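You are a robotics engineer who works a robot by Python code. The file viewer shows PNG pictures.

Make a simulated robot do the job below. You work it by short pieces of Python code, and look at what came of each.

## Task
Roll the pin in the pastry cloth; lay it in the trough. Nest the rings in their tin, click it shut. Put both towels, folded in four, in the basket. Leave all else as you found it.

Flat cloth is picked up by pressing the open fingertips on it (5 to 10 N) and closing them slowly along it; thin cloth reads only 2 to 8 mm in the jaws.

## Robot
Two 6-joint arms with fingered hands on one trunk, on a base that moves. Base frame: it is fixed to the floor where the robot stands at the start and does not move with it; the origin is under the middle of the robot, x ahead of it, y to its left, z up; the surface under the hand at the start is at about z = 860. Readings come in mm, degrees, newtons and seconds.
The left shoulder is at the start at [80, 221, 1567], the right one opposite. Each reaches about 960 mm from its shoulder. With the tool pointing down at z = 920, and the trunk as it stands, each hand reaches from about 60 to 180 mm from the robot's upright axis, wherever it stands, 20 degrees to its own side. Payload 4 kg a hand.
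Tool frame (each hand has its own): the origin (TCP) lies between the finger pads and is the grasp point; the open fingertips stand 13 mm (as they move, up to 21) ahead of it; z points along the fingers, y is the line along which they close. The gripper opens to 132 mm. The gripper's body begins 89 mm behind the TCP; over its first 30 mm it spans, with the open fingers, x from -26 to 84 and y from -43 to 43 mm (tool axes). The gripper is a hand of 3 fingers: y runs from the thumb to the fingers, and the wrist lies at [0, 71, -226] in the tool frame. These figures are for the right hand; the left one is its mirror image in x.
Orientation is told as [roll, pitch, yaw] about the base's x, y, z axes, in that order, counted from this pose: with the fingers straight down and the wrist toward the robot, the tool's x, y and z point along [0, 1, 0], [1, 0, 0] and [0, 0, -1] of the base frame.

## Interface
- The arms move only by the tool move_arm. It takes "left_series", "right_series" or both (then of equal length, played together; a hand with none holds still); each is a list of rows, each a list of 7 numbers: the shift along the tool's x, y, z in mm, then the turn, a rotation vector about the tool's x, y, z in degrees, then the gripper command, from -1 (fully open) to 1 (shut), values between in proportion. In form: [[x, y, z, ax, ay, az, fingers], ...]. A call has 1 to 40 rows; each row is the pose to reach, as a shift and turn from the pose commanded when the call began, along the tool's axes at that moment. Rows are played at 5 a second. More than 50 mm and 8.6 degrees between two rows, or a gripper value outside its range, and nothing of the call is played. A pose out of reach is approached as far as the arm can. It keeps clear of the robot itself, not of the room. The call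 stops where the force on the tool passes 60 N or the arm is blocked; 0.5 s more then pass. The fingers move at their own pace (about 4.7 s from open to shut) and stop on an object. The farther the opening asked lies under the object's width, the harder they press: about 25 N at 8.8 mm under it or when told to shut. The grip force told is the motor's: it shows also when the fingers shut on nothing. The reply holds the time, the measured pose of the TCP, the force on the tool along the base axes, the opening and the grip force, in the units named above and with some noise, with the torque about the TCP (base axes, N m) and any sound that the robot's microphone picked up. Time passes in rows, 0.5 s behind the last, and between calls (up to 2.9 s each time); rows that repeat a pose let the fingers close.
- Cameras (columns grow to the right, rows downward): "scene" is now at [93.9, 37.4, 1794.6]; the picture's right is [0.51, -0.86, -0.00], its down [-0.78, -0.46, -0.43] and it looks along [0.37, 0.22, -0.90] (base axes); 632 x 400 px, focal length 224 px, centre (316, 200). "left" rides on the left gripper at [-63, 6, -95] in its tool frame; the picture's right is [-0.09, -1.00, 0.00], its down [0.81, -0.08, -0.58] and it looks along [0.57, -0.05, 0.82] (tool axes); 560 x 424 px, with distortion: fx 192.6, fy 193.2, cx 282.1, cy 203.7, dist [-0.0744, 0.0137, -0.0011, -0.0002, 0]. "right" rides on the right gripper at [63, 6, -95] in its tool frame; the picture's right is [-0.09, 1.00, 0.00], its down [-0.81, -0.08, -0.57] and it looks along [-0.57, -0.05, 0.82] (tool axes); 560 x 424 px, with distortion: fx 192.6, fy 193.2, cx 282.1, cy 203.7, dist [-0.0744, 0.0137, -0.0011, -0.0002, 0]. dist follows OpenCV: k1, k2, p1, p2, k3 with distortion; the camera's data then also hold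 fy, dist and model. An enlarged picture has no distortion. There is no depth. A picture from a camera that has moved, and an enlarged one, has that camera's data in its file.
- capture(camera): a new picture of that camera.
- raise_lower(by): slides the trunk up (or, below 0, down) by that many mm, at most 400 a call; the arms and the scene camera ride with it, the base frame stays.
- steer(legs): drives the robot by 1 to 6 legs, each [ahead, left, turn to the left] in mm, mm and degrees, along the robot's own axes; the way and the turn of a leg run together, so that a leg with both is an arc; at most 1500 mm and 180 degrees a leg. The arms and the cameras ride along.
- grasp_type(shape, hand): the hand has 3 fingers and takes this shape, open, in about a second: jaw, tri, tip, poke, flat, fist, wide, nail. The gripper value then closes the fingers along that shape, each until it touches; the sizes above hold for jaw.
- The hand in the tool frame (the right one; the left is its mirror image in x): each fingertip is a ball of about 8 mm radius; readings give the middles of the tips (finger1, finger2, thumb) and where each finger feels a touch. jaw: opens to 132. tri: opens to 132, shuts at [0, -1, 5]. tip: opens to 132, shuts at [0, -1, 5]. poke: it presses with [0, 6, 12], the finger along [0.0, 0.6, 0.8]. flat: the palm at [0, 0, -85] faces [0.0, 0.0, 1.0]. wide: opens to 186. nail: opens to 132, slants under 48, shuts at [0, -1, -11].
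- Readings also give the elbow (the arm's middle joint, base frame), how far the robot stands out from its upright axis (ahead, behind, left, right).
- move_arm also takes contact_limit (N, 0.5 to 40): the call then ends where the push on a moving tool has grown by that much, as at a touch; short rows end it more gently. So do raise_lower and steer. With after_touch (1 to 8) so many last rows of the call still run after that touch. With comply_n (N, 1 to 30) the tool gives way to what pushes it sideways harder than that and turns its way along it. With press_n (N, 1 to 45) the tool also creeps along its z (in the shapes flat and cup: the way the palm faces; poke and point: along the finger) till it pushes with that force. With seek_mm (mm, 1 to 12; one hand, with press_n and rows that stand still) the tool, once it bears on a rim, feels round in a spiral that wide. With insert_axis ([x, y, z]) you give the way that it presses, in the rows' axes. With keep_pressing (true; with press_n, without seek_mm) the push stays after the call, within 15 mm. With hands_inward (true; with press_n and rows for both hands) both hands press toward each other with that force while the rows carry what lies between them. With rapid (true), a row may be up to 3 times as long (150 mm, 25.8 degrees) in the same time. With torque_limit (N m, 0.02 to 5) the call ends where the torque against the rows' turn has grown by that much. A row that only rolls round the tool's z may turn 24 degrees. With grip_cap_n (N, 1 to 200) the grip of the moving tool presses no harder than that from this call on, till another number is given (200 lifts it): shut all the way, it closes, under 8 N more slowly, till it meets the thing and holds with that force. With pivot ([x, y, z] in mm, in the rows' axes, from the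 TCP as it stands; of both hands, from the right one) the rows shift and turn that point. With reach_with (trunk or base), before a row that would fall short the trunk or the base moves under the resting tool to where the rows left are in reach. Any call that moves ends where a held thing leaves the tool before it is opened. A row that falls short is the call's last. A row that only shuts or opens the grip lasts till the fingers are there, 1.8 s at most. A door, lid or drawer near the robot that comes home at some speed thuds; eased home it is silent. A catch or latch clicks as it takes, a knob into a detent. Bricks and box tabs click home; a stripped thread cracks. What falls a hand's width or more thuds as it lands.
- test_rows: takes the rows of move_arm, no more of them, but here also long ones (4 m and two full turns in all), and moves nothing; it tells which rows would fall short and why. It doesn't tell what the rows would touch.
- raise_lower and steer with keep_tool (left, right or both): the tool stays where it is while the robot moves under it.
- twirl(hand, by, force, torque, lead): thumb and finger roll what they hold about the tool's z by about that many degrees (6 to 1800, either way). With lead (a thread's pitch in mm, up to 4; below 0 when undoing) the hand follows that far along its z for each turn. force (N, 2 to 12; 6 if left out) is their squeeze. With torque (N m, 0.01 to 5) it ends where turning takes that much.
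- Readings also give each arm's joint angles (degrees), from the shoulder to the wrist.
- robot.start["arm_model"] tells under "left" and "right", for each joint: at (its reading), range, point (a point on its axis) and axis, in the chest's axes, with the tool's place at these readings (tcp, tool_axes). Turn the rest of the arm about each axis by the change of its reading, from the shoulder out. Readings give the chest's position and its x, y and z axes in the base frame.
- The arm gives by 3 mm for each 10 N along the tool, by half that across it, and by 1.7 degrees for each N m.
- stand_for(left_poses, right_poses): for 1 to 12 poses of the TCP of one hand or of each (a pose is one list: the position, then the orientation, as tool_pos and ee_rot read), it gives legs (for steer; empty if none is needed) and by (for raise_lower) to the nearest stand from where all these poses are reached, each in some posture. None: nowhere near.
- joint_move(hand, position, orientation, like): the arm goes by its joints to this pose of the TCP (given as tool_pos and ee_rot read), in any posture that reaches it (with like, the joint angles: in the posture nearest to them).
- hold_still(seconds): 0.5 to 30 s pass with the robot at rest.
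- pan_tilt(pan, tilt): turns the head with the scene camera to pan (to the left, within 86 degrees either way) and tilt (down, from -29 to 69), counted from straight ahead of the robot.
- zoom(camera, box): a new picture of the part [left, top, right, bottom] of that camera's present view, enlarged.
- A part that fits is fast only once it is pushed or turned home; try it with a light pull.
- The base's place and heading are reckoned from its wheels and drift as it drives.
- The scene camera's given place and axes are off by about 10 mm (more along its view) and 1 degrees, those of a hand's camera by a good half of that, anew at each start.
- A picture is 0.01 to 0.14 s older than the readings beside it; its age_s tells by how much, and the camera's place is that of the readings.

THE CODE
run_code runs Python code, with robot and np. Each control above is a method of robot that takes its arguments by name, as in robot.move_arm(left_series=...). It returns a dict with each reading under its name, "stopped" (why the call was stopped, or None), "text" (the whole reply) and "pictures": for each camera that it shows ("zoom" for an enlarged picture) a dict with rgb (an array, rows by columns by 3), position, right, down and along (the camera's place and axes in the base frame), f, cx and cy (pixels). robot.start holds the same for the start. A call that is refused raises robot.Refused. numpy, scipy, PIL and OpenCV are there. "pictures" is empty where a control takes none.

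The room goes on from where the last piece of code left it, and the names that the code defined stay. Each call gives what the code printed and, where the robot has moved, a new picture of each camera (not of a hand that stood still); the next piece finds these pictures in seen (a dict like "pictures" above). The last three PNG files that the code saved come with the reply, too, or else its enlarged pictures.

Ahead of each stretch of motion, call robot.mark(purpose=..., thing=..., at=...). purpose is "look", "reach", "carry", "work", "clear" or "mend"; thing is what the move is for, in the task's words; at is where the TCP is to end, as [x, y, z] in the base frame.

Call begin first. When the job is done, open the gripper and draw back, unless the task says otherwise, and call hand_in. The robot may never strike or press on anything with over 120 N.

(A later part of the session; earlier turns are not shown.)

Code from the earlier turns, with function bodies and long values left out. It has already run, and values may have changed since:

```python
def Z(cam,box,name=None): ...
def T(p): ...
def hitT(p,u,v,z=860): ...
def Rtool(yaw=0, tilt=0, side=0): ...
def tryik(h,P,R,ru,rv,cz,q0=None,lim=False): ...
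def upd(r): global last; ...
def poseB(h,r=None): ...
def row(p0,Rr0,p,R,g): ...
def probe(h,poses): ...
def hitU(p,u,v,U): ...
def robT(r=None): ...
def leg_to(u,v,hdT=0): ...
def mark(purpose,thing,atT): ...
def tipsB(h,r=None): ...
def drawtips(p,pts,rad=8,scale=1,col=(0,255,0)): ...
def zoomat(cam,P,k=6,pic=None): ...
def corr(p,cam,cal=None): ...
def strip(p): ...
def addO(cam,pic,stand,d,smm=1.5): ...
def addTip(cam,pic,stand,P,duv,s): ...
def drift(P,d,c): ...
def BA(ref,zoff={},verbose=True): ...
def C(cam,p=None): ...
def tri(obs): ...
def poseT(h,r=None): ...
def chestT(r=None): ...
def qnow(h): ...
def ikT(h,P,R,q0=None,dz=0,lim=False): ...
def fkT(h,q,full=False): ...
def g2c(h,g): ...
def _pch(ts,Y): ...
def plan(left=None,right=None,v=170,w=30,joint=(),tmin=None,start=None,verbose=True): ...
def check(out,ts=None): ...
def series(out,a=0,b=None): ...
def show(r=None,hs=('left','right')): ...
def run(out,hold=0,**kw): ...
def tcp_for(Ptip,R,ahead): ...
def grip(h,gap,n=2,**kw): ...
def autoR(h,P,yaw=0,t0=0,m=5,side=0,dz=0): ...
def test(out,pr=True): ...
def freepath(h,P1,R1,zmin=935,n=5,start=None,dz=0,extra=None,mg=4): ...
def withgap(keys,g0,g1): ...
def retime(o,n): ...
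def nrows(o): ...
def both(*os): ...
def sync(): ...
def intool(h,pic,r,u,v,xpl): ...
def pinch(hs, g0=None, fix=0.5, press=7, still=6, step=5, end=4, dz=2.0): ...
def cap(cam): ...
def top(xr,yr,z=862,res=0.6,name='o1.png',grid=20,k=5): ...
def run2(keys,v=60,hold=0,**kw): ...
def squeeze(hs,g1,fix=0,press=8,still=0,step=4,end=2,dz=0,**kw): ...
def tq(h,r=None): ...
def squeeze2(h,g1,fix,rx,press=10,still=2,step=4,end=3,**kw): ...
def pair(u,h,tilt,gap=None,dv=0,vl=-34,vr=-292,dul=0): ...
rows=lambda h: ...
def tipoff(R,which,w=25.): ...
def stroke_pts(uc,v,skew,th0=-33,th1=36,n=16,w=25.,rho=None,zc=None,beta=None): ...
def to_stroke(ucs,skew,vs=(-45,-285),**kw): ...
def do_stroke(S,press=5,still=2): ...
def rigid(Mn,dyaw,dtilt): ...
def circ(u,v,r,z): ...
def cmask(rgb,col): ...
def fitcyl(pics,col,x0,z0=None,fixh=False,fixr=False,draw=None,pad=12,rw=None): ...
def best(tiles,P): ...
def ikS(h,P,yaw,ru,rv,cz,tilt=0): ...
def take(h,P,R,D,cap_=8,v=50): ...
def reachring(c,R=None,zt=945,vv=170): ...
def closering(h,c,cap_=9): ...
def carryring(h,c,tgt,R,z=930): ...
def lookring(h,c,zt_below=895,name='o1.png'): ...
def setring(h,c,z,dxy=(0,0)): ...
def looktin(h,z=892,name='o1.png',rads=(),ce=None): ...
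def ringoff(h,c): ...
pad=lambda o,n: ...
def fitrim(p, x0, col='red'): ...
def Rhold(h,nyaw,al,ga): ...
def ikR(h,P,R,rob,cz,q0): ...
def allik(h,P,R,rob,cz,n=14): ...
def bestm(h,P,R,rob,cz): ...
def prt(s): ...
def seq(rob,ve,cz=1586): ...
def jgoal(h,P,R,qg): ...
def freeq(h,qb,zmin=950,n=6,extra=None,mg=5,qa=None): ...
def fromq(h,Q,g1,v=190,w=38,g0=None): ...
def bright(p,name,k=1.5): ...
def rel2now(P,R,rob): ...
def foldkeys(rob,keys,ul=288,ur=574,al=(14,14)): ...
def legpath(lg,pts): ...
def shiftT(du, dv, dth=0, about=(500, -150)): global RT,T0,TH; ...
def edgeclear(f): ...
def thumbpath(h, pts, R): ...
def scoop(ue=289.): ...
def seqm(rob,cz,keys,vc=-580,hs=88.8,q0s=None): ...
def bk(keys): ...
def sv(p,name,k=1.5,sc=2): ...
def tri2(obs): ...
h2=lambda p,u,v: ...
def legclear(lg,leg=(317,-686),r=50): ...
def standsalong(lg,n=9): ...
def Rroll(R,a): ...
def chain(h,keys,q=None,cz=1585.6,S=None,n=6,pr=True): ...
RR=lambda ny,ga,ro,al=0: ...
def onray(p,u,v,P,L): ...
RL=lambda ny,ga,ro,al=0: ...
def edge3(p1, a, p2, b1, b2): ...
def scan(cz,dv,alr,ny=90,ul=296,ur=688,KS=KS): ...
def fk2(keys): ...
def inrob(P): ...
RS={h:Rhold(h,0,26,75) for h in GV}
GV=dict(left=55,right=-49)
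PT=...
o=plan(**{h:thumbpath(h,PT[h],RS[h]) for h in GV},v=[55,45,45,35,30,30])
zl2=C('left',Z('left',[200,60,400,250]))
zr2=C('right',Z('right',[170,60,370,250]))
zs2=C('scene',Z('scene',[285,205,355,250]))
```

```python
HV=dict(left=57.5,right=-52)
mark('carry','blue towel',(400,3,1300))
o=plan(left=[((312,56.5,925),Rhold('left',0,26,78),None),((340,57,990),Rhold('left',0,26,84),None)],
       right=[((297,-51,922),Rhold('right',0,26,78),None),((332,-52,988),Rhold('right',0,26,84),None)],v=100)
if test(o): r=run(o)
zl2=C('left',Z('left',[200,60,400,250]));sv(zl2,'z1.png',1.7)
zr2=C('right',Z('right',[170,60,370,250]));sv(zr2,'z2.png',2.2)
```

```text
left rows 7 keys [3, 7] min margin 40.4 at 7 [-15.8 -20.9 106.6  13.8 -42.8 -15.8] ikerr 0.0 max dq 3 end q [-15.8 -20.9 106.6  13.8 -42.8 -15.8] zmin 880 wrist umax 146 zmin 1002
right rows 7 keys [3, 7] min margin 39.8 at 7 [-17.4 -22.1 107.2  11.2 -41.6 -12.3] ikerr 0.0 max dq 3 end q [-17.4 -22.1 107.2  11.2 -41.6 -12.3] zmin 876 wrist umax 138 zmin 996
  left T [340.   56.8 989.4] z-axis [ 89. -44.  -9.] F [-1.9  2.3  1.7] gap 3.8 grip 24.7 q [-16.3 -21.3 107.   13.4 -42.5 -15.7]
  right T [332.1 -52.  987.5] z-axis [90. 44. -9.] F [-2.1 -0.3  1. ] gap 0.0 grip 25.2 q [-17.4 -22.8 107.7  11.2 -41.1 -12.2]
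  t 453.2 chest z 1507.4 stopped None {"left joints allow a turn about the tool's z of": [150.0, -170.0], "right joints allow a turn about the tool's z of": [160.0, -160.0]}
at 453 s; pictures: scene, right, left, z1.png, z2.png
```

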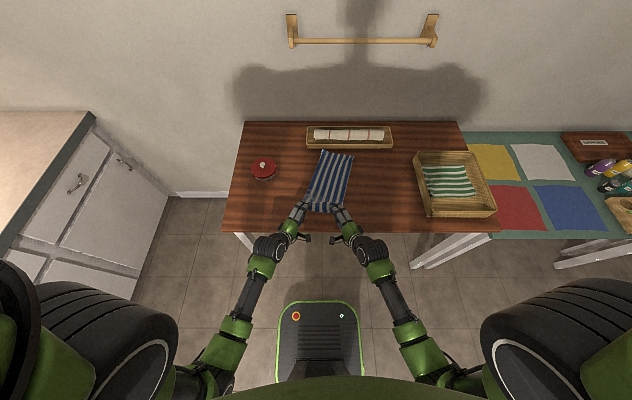

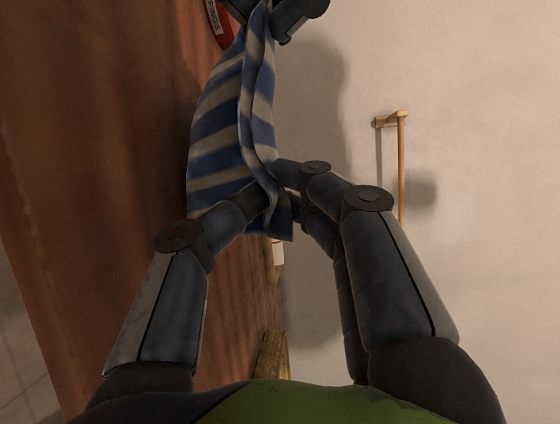

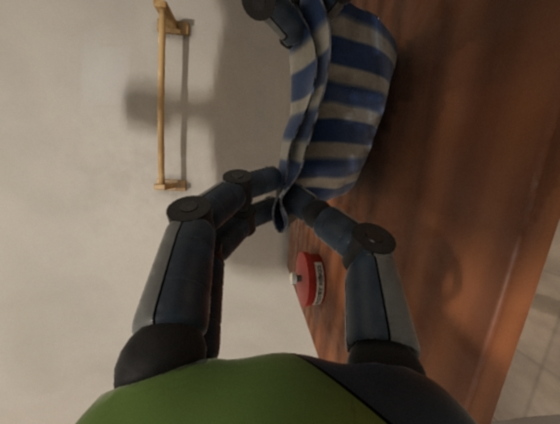

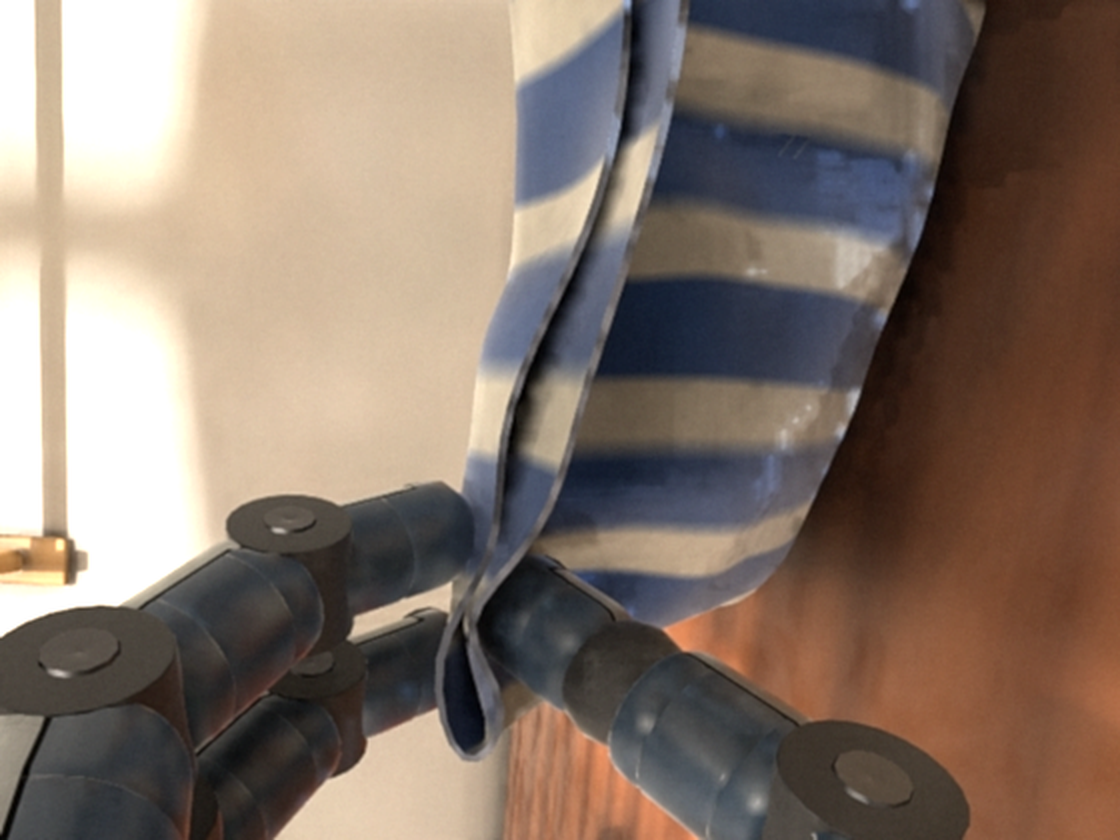

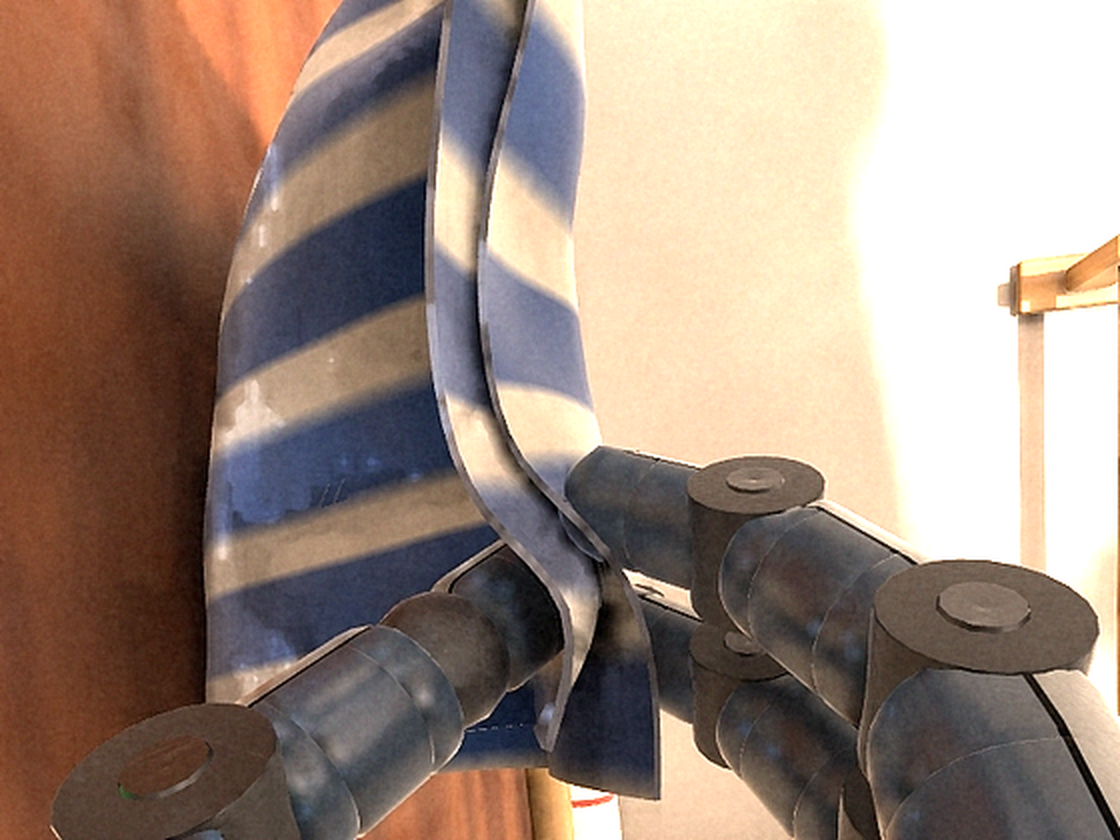

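```python
keys=[(400,1385,92,26),(385,1310,82,26),(412,1282,78,26),(470,1250,74,26),(560,1185,68,26),(635,1115,62,26),(590,1075,54,26),(530,1020,44,26),(475,945,30,26),(448,908,20,26),(400,990,32,26)]
for ru in(-150,-190):
    r_=seqm((ru,-590,0),1585,keys,vc=-590,hs=55)
    print(ru,[int(x[0]) for x in r_['left']],[int(x[1][4]) for x in r_['left']],[int(x[1][2]) for x in r_['left']])
HV=dict(left=57.5,right=-52.5)
o=plan(**{h:[((385,HV[h],1130),Rhold(h,0,26,92),None),((415,HV[h],1308),Rhold(h,0,26,100),None)] for h in HV},v=140)
print(test(o))
```

```text
-150 [4, 8, 14, 24, 30, 40, 33, 27, 24, 23, 14] [-89, -89, -90, -90, -84, -74, -81, -87, -90, -91, -100] [142, 138, 132, 119, 95, 65, 68, 69, 57, 42, 86]
-190 [10, 14, 21, 25, 33, 45, 38, 31, 30, -99, -55] [-88, -89, -90, -89, -81, -69, -76, -83, -84, -72, -36] [136, 132, 125, 112, 86, 51, 55, 57, 41, 0, -53]
left rows 13 keys [6, 13] min margin 10.9 at 13 [-12.7  -2.2 136.1   9.6 -75.6 -13. ] ikerr 0.0 max dq 4 end q [-12.7  -2.2 136.1   9.6 -75.6 -13. ] zmin 989 wrist umax 203 zmin 1081
right rows 13 keys [6, 13] min margin 10.6 at 13 [-13.5  -2.4 136.4   8.  -75.5 -11.8] ikerr 0.0 max dq 4 end q [-13.5  -2.4 136.4   8.  -75.5 -11.8] zmin 988 wrist umax 203 zmin 1079
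True
at 453 s; pictures: scene
```

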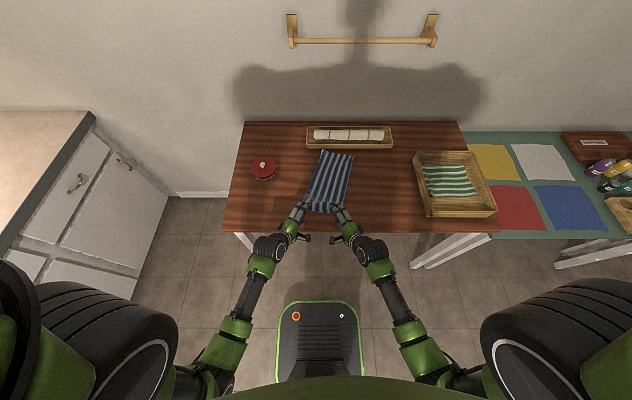

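```python
r=run(o)
r=upd(robot.raise_lower(by=78));show()
zs2=C('scene',Z('scene',[270,110,370,220]));sv(zs2,'z3.png',1.4)
```

```text
left T [ 415.6   57.5 1307.7] z-axis [ 89. -44.  15.] F [-2.6  2.8  1.6] gap 3.8 grip 24.8 q [-13.5  -2.5 136.9   8.7 -75.9 -12.6]
  right T [ 414.3  -51.9 1308.2] z-axis [88. 44. 16.] F [-2.2 -0.5  1.4] gap 0.0 grip 25.4 q [-13.4  -3.2 137.5   8.1 -75.5 -11.9]
  t 456.4 chest z 1507.4 stopped None {"left joints allow a turn about the tool's z of": [150.0, -180.0], "right joints allow a turn about the tool's z of": [180.0, -150.0]}
  left T [ 415.2   57.4 1385.2] z-axis [ 89. -44.  15.] F [-2.1  3.   1.8] gap 3.8 grip 25.4 q [-13.5  -2.6 136.9   8.7 -75.8 -12.7]
  right T [ 413.7  -51.9 1385.5] z-axis [89. 44. 16.] F [-2.  -0.1  1.5] gap 0.0 grip 25.0 q [-13.4  -3.3 137.5   8.1 -75.4 -11.9]
  t 458.3 chest z 1585.3 stopped None {}
at 459 s; pictures: scene, right, left, z3.png
```

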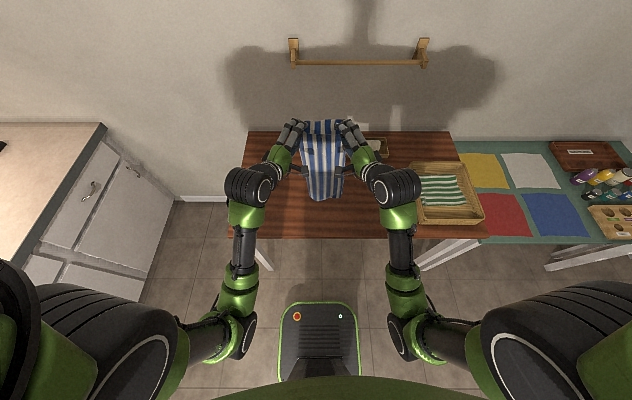

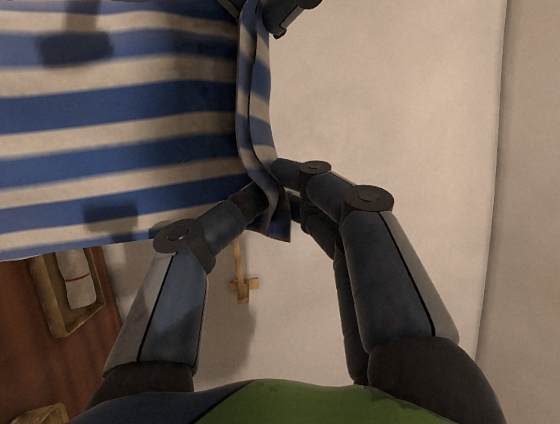

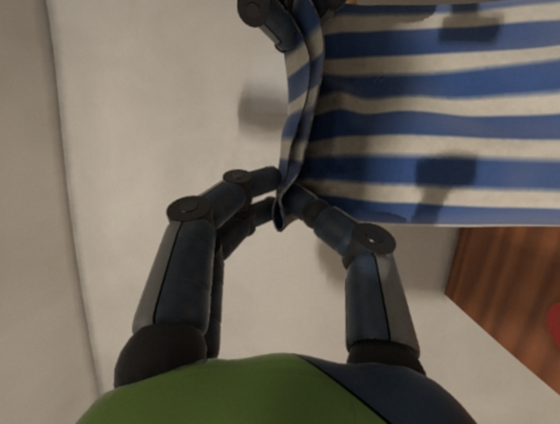

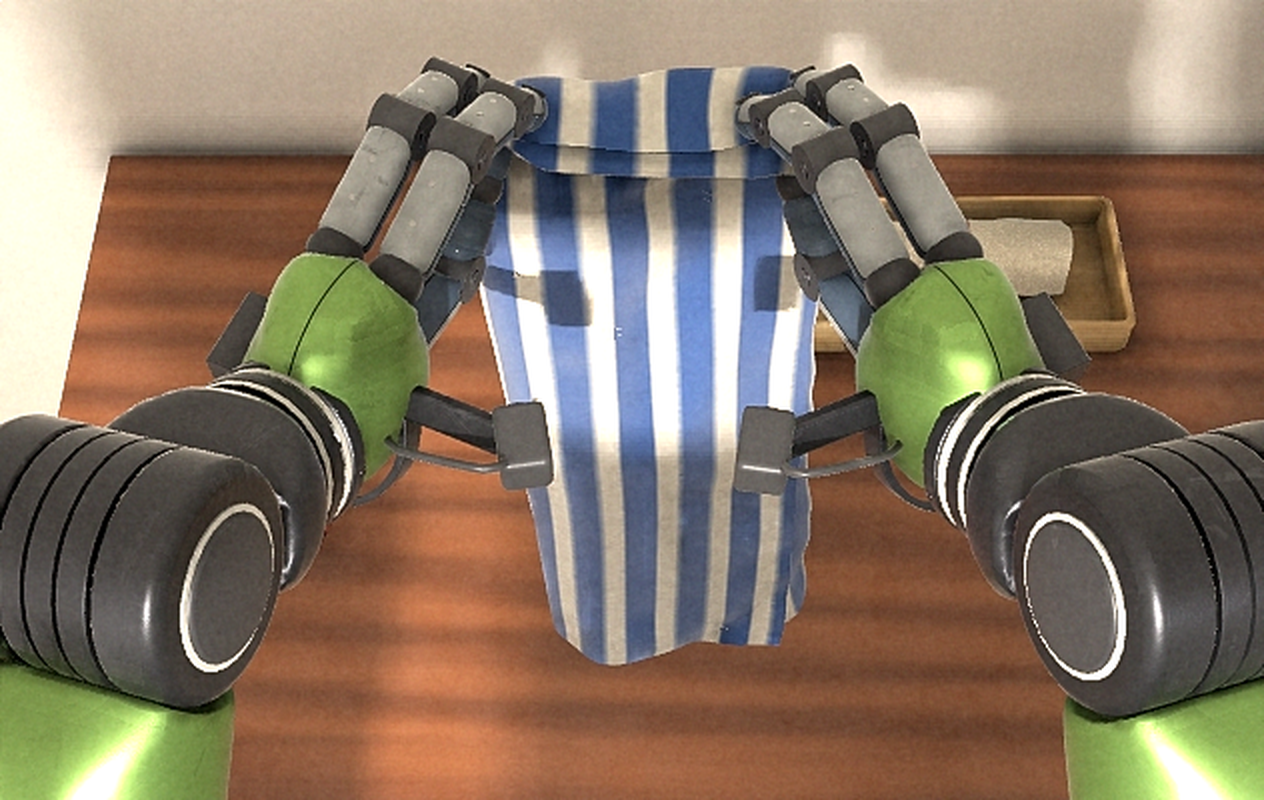

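```python
for px in[(615,665),(555,630),(780,645),(805,600)]:
    print(px,[hitU(zs2,px[0]/2,px[1]/2,U).round() for U in(420,435,450)])
print(robT())
mark('carry','blue towel',(415,-588,1385))
lg=leg_to(-162,-592,0);print(lg)
r=upd(robot.steer(legs=[lg]));show();print(robT())
ts=top((300,720),(-800,-400),z=868,res=0.6,name='o1.png',k=6)
ts2=top((240,1000),(-800,460),z=860.5,res=1.5,name='o2.png',grid=50,k=3)
```

```text
(615, 665) [array([420.,  11., 959.]), array([435.,  11., 931.]), array([450.,  11., 904.])]
(555, 630) [array([ 420.,   46., 1001.]), array([435.,  47., 975.]), array([450.,  48., 949.])]
(780, 645) [array([420., -86., 984.]), array([435., -89., 958.]), array([450., -92., 931.])]
(805, 600) [array([ 420.,  -95., 1036.]), array([ 435.,  -99., 1011.]), array([ 450., -102.,  986.])]
[-162.1   -3.6    0.3]
[-1.6622953301111252, -588.4078614582825, -0.34999999999999787]
  left T [ 419.7 -523.1 1386. ] z-axis [ 89. -44.  15.] F [-1.7  3.4  1.9] gap 3.8 grip 25.0 q [-13.5  -2.5 137.    8.7 -75.9 -12.5]
  right T [ 418.9 -632.  1386.1] z-axis [88. 44. 16.] F [-2.3 -0.1  1.6] gap 0.0 grip 25.3 q [-13.5  -3.2 137.5   8.  -75.5 -11.9]
  t 463.7 chest z 1585.4 stopped None {}
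[-160.3 -583.7    0.8]
at 464 s; pictures: scene, right, left, o1.png, o2.png
```

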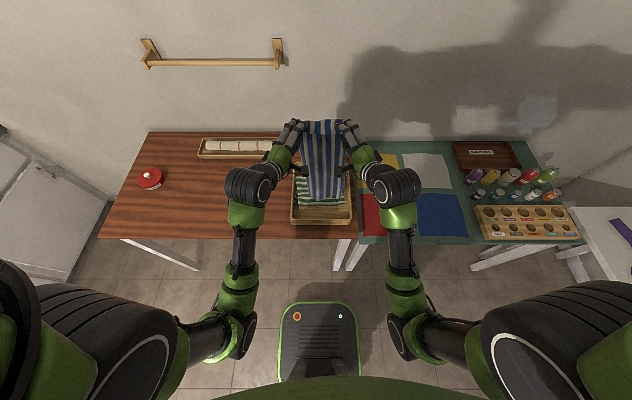

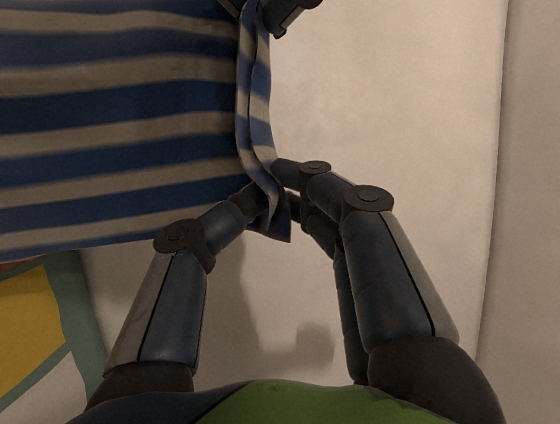

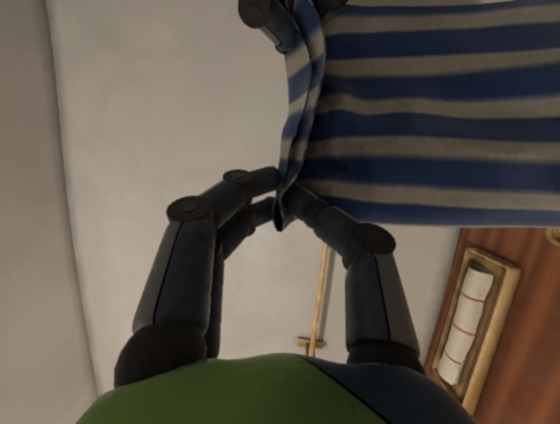

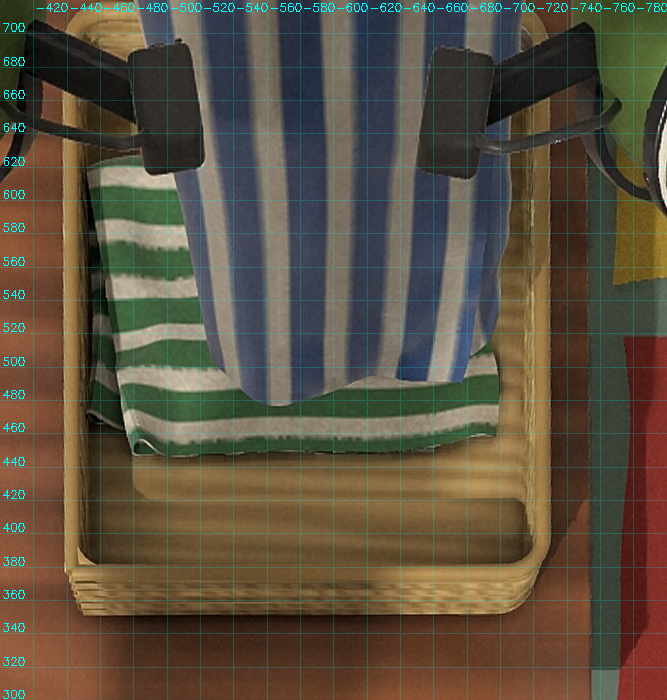

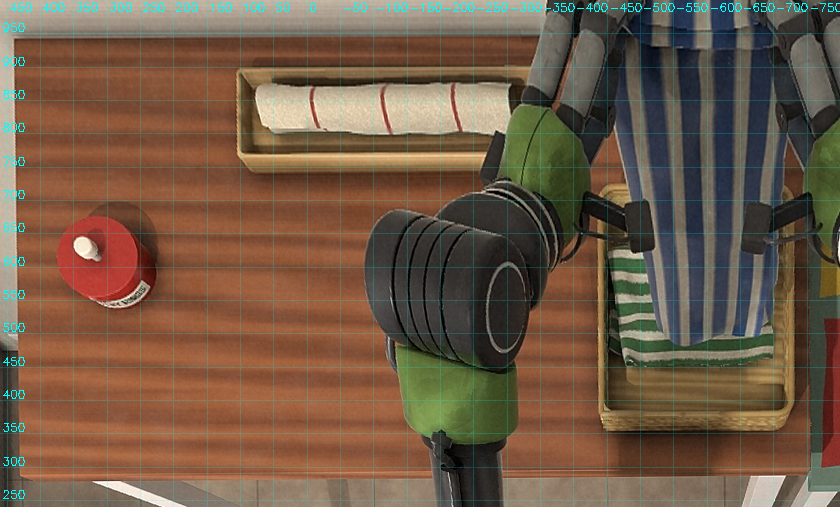

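```python
shiftT(3,6.5);print(poseT('left')[0],poseT('right')[0])
HV=dict(left=-519.5,right=-629)
def bk(keys): return {h:[((u,HV[h]+dv,z),Rhold(h,0,26,ga),None) for u,z,ga,dv in keys] for h in HV}
mark('work','blue towel',(640,-580,1135))
o=plan(**bk([(391,1338,88,0),(415,1308,82,0),(478,1282,76,-1),(565,1215,68,-4),(640,1135,62,-7)]),v=[60,70,120,140,120],w=22)
if test(o): r=run(o)
ts=top((300,720),(-760,-400),z=885,res=0.6,name='o1.png',k=6)
```

```text
[ 416.7 -529.6 1386. ] [ 415.9 -638.5 1386.1]
left rows 20 keys [5, 8, 11, 15, 20] min margin 8.5 at 4 [-11.6  -5.  138.5  11.5 -84.1 -11. ] ikerr 0.0 max dq 8 end q [ -6.4  33.2  62.9  18.3 -76.1 -16.1] zmin 1135 wrist umax 494 zmin 1293
right rows 20 keys [5, 8, 11, 15, 20] min margin 8.8 at 4 [-16.2  -4.5 138.2   7.  -83.6  -7. ] ikerr 0.0 max dq 8 end q [ -6.9  32.7  63.9  17.5 -76.  -14.4] zmin 1135 wrist umax 494 zmin 1293
  left T [ 640.  -525.3 1135.6] z-axis [ 79. -44. -42.] F [-2.   2.2  1.2] gap 3.8 grip 24.6 q [ -6.7  32.   65.6  18.  -77.1 -15.4]
  right T [ 640.2 -635.2 1135.6] z-axis [ 79.  44. -42.] F [-1.6 -0.3  1. ] gap 0.0 grip 25.4 q [ -6.7  31.6  66.4  17.6 -77.4 -14.4]
  t 469.4 chest z 1585.4 stopped None {"left joints allow a turn about the tool's z of": [130.0, -190.0], "right joints allow a turn about the tool's z of": [180.0, -140.0]}
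at 469 s; pictures: scene, right, left, o1.png
```

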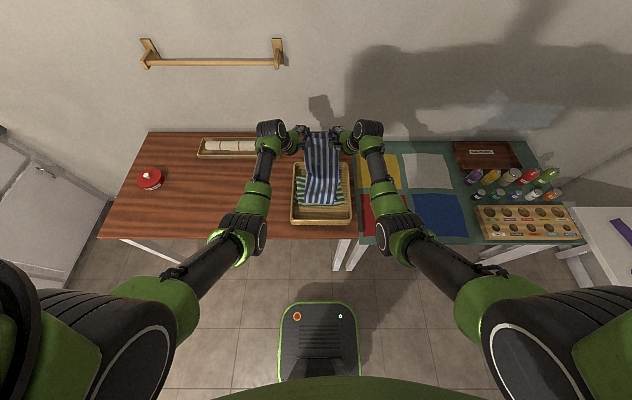

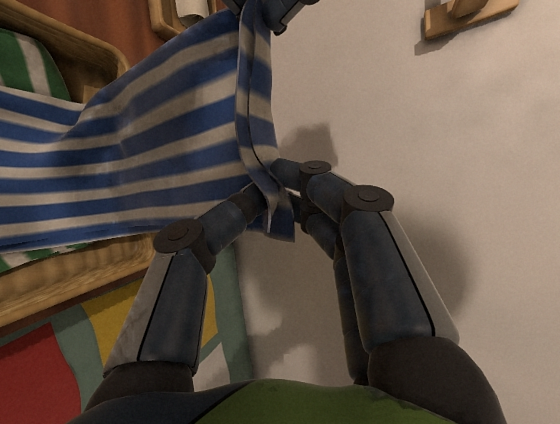

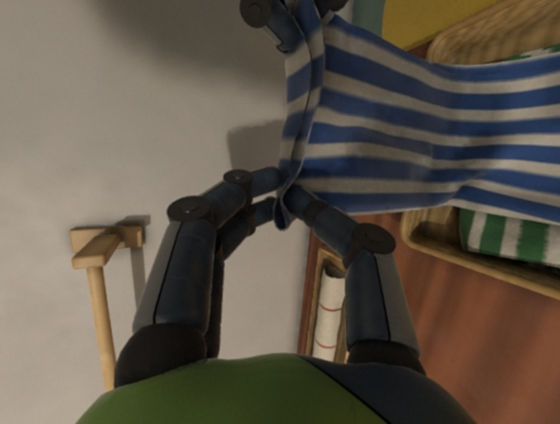

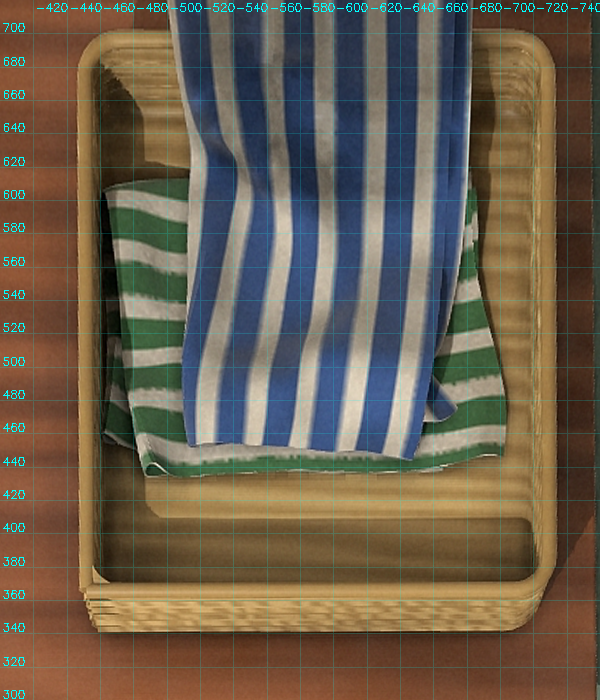

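```python
mark('work','blue towel',(450,-590,918))
o=plan(**bk([(596,1118,57,-9),(531,1080,49,-12),(479,1020,39,-14),(456,960,29,-16),(451,918,22,-16)]),v=[90,120,120,100,60],w=24)
if test(o): r=run(o,contact_limit=None) if False else run(o)
ts=top((300,720),(-760,-400),z=895,res=0.6,name='o1.png',k=6)
zl2=C('left',Z('left',[100,0,420,260]));sv(zl2,'z1.png',1.7)
zr2=C('right',Z('right',[150,0,470,260]));sv(zr2,'z2.png',2.0)
```

```text
left rows 19 keys [3, 7, 11, 15, 19] min margin 20.3 at 13 [ -8.5  18.6  70.1  20.9 -94.7  -7.2] ikerr 0.0 max dq 6 end q [ -8.2  28.7  43.2  22.3 -90.2  -9.7] zmin 918 wrist umax 494 zmin 1133
right rows 19 keys [3, 7, 11, 15, 19] min margin 19.8 at 13 [ -7.1  17.8  71.4  20.7 -95.2  -7.3] ikerr 0.0 max dq 6 end q [ -6.5  27.4  45.5  21.9 -91.2  -9.7] zmin 918 wrist umax 495 zmin 1133
  left T [ 451.1 -535.2  917.7] z-axis [ 34. -44. -83.] F [-0.1  0.9  0. ] gap 3.8 grip 25.4 q [ -8.4  27.9  44.9  22.3 -90.7  -9.1]
  right T [ 450.9 -643.6  917.7] z-axis [ 34.  44. -83.] F [-1.5 -0.7  1. ] gap 0.0 grip 25.3 q [ -6.6  26.3  47.4  22.1 -91.7  -9.2]
  t 473.7 chest z 1585.4 stopped None {"left joints allow a turn about the tool's z of": [160.0, -170.0], "right joints allow a turn about the tool's z of": [170.0, -160.0]}
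at 474 s; pictures: scene, right, left, o1.png, z1.png, z2.png
```

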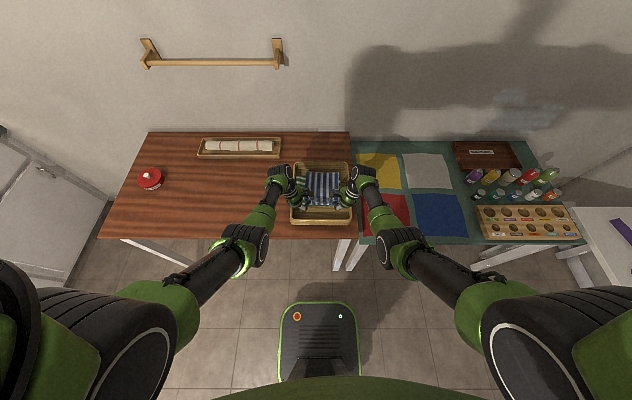

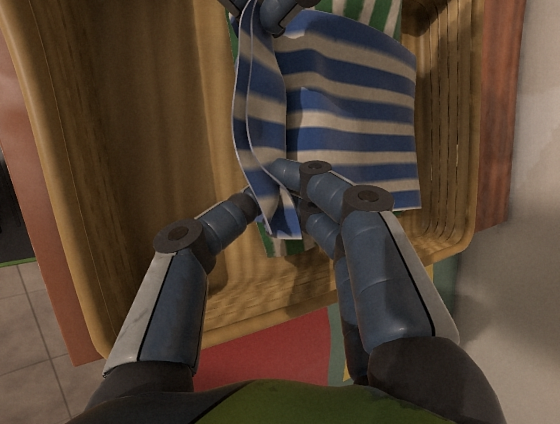

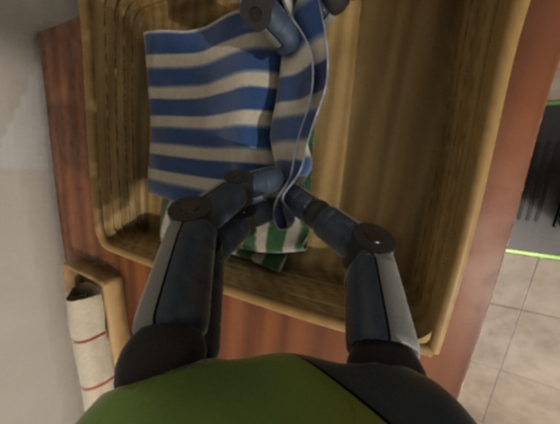

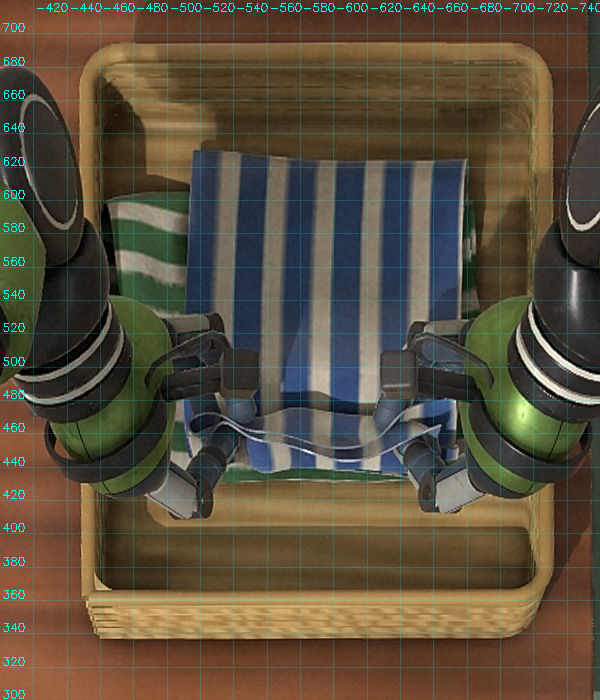

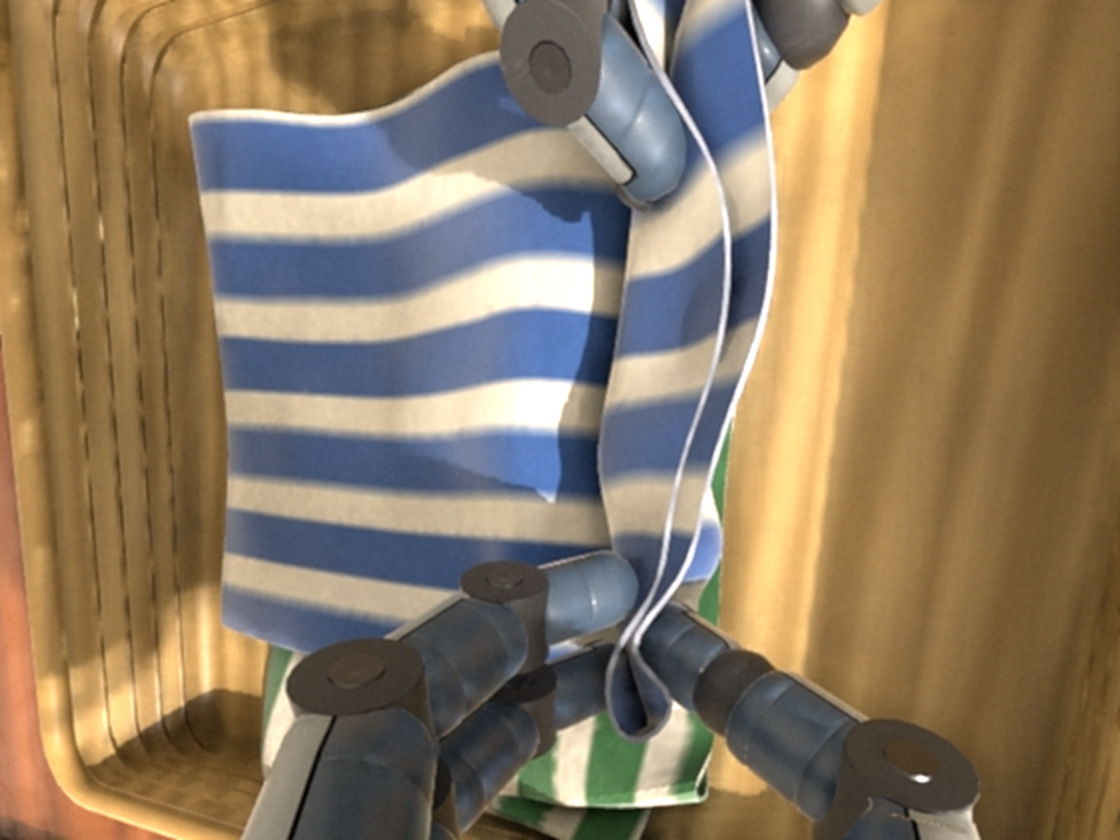

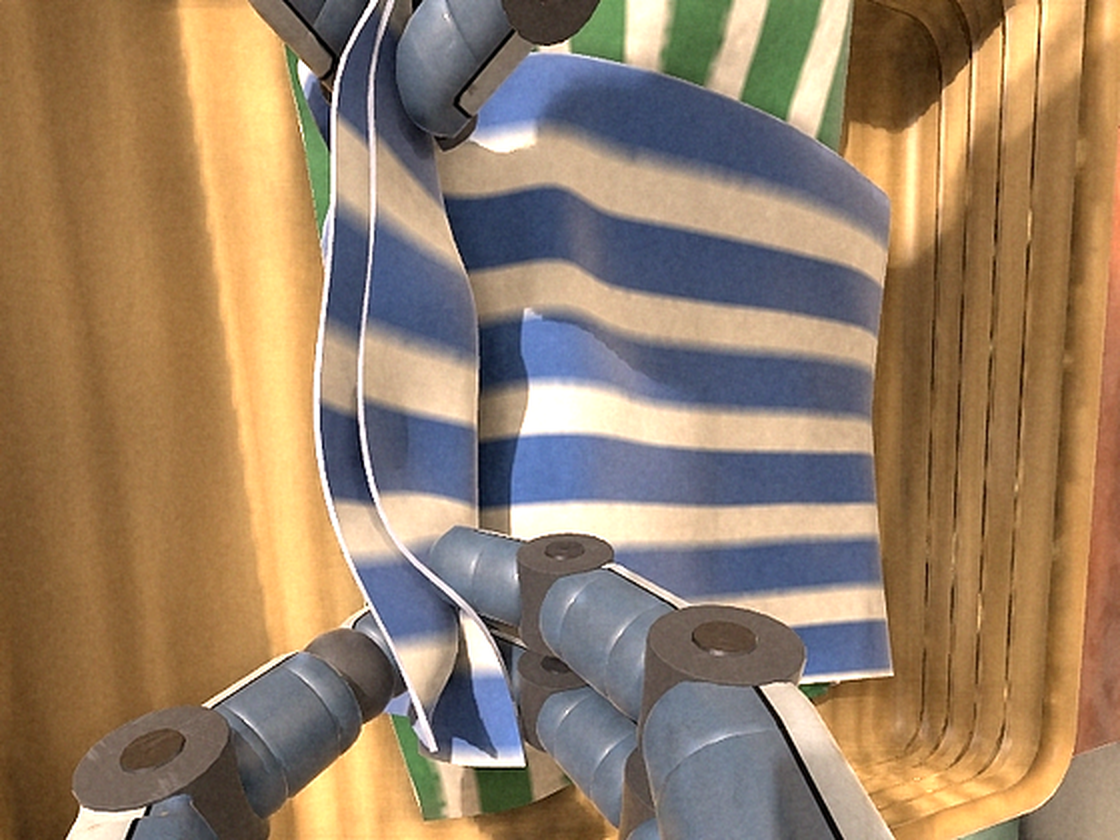

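```python
zs2=C('scene',Z('scene',[300,185,345,215]));sv(zs2,'z3.png',1.5)
zl3=C('left',Z('left',[250,90,350,230]));sv(zl3,'z1.png',1.7)
print('crease R',tri2([h2(zl2,190,118),h2(zr2,892,676)]),'crease L',tri2([h2(zl2,223,626),h2(zr2,888,197)]))
```

```text
crease R (array([ 620.5, -680.9,  893.2]), [[-3.3, -1.7], [-2.9, -0.3]]) crease L (array([ 632.8, -519.1,  879.5]), [[-2.5, -0.1], [-2.8, 0.9]])
at 474 s; pictures: z3.png, z1.png
```

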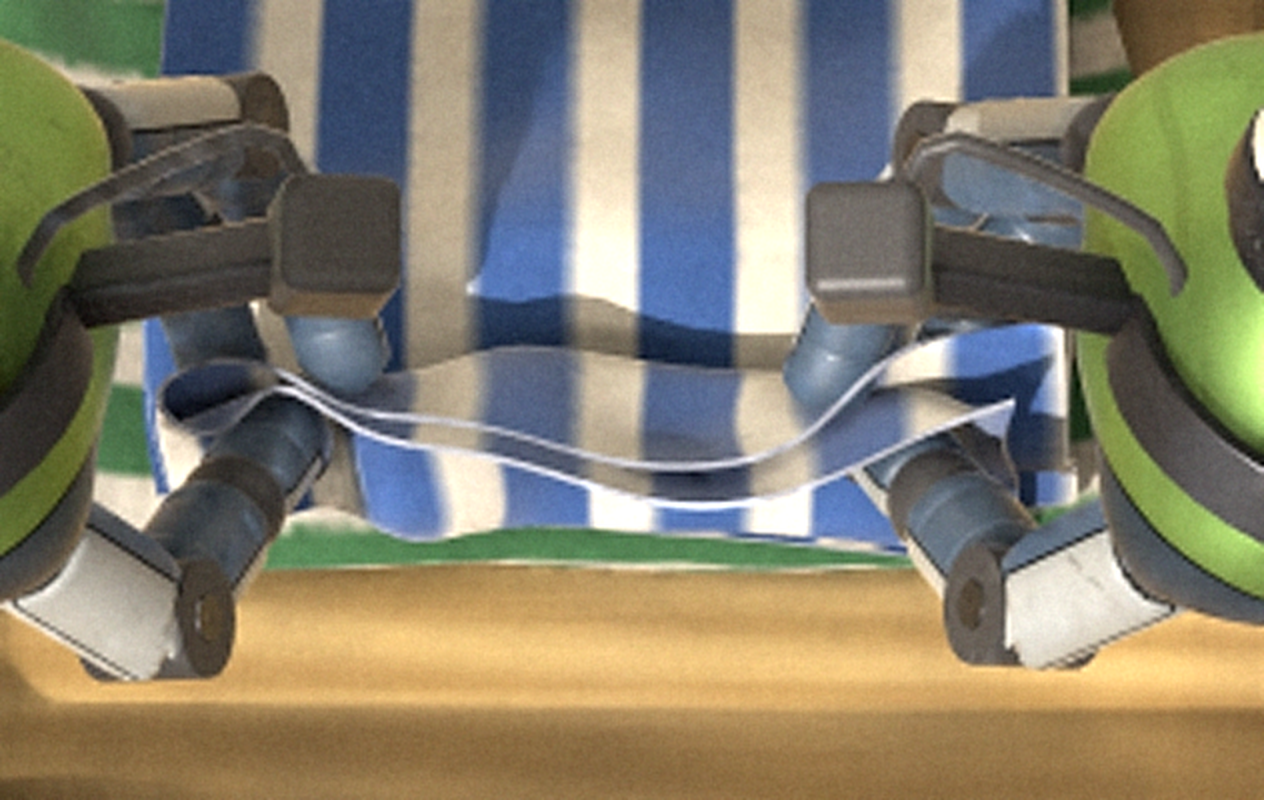

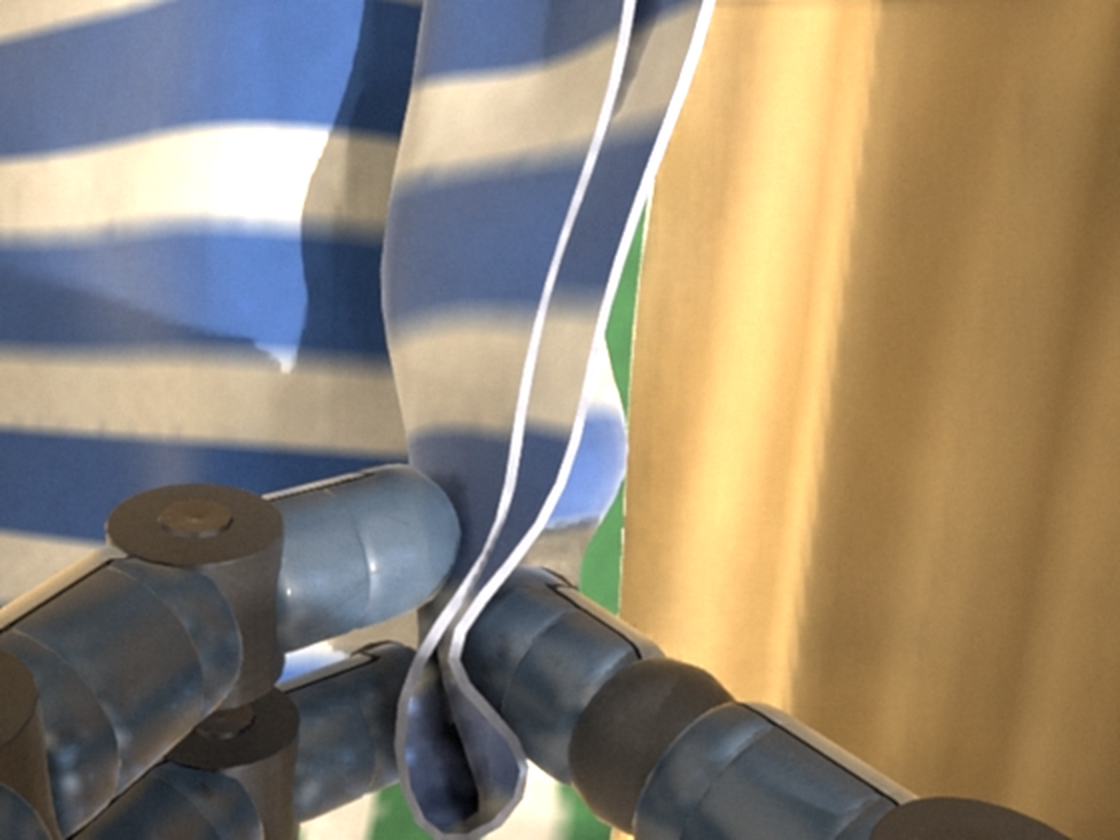

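```python
mark('mend','blue towel',(668,-586,1102))
o=plan(**bk([(475,1005,34,-15),(555,1095,50,-13),(630,1125,60,-11),(670,1100,62,-10)]),v=[120,140,120,80],w=26)
if test(o): r=run(o)
ts=top((300,720),(-760,-400),z=895,res=0.6,name='o1.png',k=6)
```

```text
left rows 16 keys [4, 9, 13, 16] min margin 18.6 at 4 [ -8.3  20.1  70.6  20.9 -96.4  -6.8] ikerr 0.0 max dq 9 end q [ -6.5  40.4  44.6  19.5 -65.5 -19.8] zmin 918 wrist umax 524 zmin 1132
right rows 16 keys [4, 9, 13, 16] min margin 18.0 at 4 [ -7.   19.3  71.9  20.7 -97.   -6.8] ikerr 0.0 max dq 9 end q [ -6.1  39.5  46.5  18.9 -66.1 -18.7] zmin 918 wrist umax 524 zmin 1132
  left T [ 669.2 -530.2 1100.9] z-axis [ 79. -44. -42.] F [-1.5  2.1  1.8] gap 3.5 grip 24.9 q [ -6.8  38.9  47.8  19.  -66.7 -19.3]
  right T [ 670.3 -639.1 1100.4] z-axis [ 80.  43. -42.] F [-1.8 -0.9  0.9] gap 0.0 grip 24.9 q [ -6.   38.1  49.3  18.7 -67.  -18.3]
  t 477.5 chest z 1585.4 stopped None {"left joints allow a turn about the tool's z of": [130.0, -90.0], "right joints allow a turn about the tool's z of": [180.0, -130.0]}
at 478 s; pictures: scene, right, left, o1.png
```

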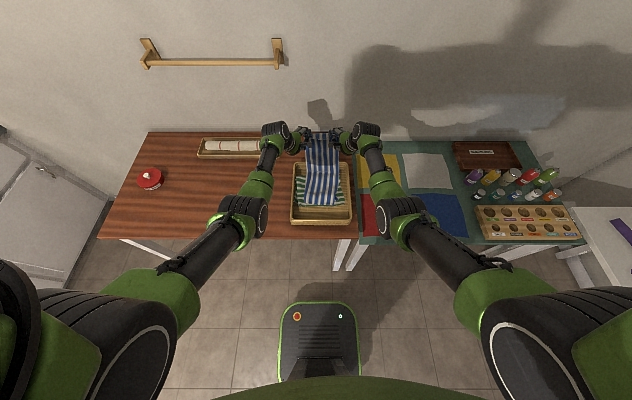

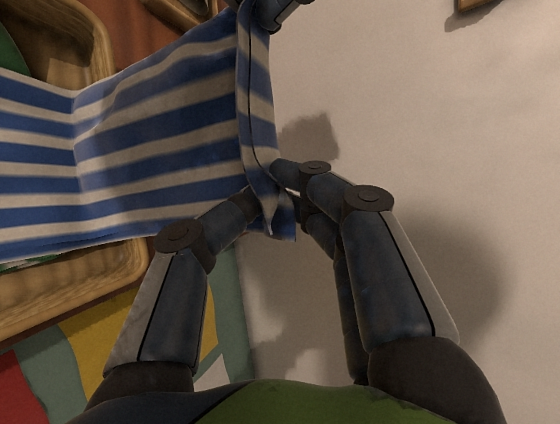

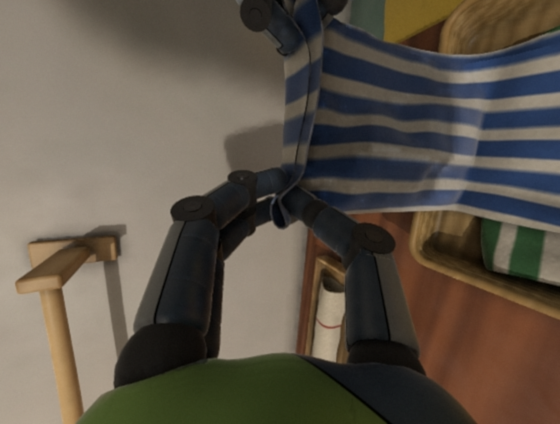

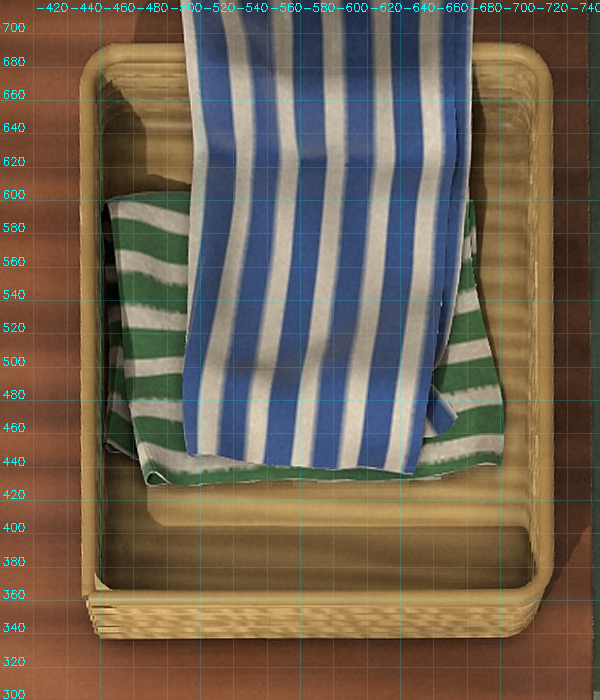

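```python
mark('work','blue towel',(449,-590,919))
o=plan(**bk([(645,1060,56,-11),(578,1003,46,-13),(505,950,34,-15),(449,919,24,-16)]),v=[80,110,110,80],w=24)
if test(o): r=run(o)
ts=top((300,720),(-760,-400),z=895,res=0.6,name='o1.png',k=6)
zl2=C('left',Z('left',[100,0,420,260]));sv(zl2,'z1.png',1.7)
zr2=C('right',Z('right',[150,0,470,260]));sv(zr2,'z2.png',2.0)
```

```text
left rows 17 keys [3, 7, 12, 17] min margin 25.2 at 17 [ -8.3  26.3  47.3  22.1 -89.8  -9.6] ikerr 0.0 max dq 2 end q [ -8.3  26.3  47.3  22.1 -89.8  -9.6] zmin 919 wrist umax 523 zmin 1133
right rows 17 keys [3, 7, 12, 17] min margin 24.2 at 17 [ -6.7  25.   49.4  21.7 -90.8  -9.7] ikerr 0.0 max dq 2 end q [ -6.7  25.   49.4  21.7 -90.8  -9.7] zmin 919 wrist umax 523 zmin 1133
  left T [ 448.8 -536.3  919.2] z-axis [ 36. -44. -82.] F [-0.6  0.8  0.3] gap 3.2 grip 25.4 q [ -8.6  25.6  48.7  22.1 -90.4  -8.9]
  right T [ 448.  -645.5  919.2] z-axis [ 36.  44. -82.] F [-0.9 -1.1  0.2] gap 0.0 grip 25.3 q [ -6.5  24.2  51.   21.7 -91.7  -9.7]
  t 481.8 chest z 1585.4 stopped None {"left joints allow a turn about the tool's z of": [160.0, -170.0], "right joints allow a turn about the tool's z of": [170.0, -160.0]}
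at 482 s; pictures: scene, right, left, o1.png, z1.png, z2.png
```

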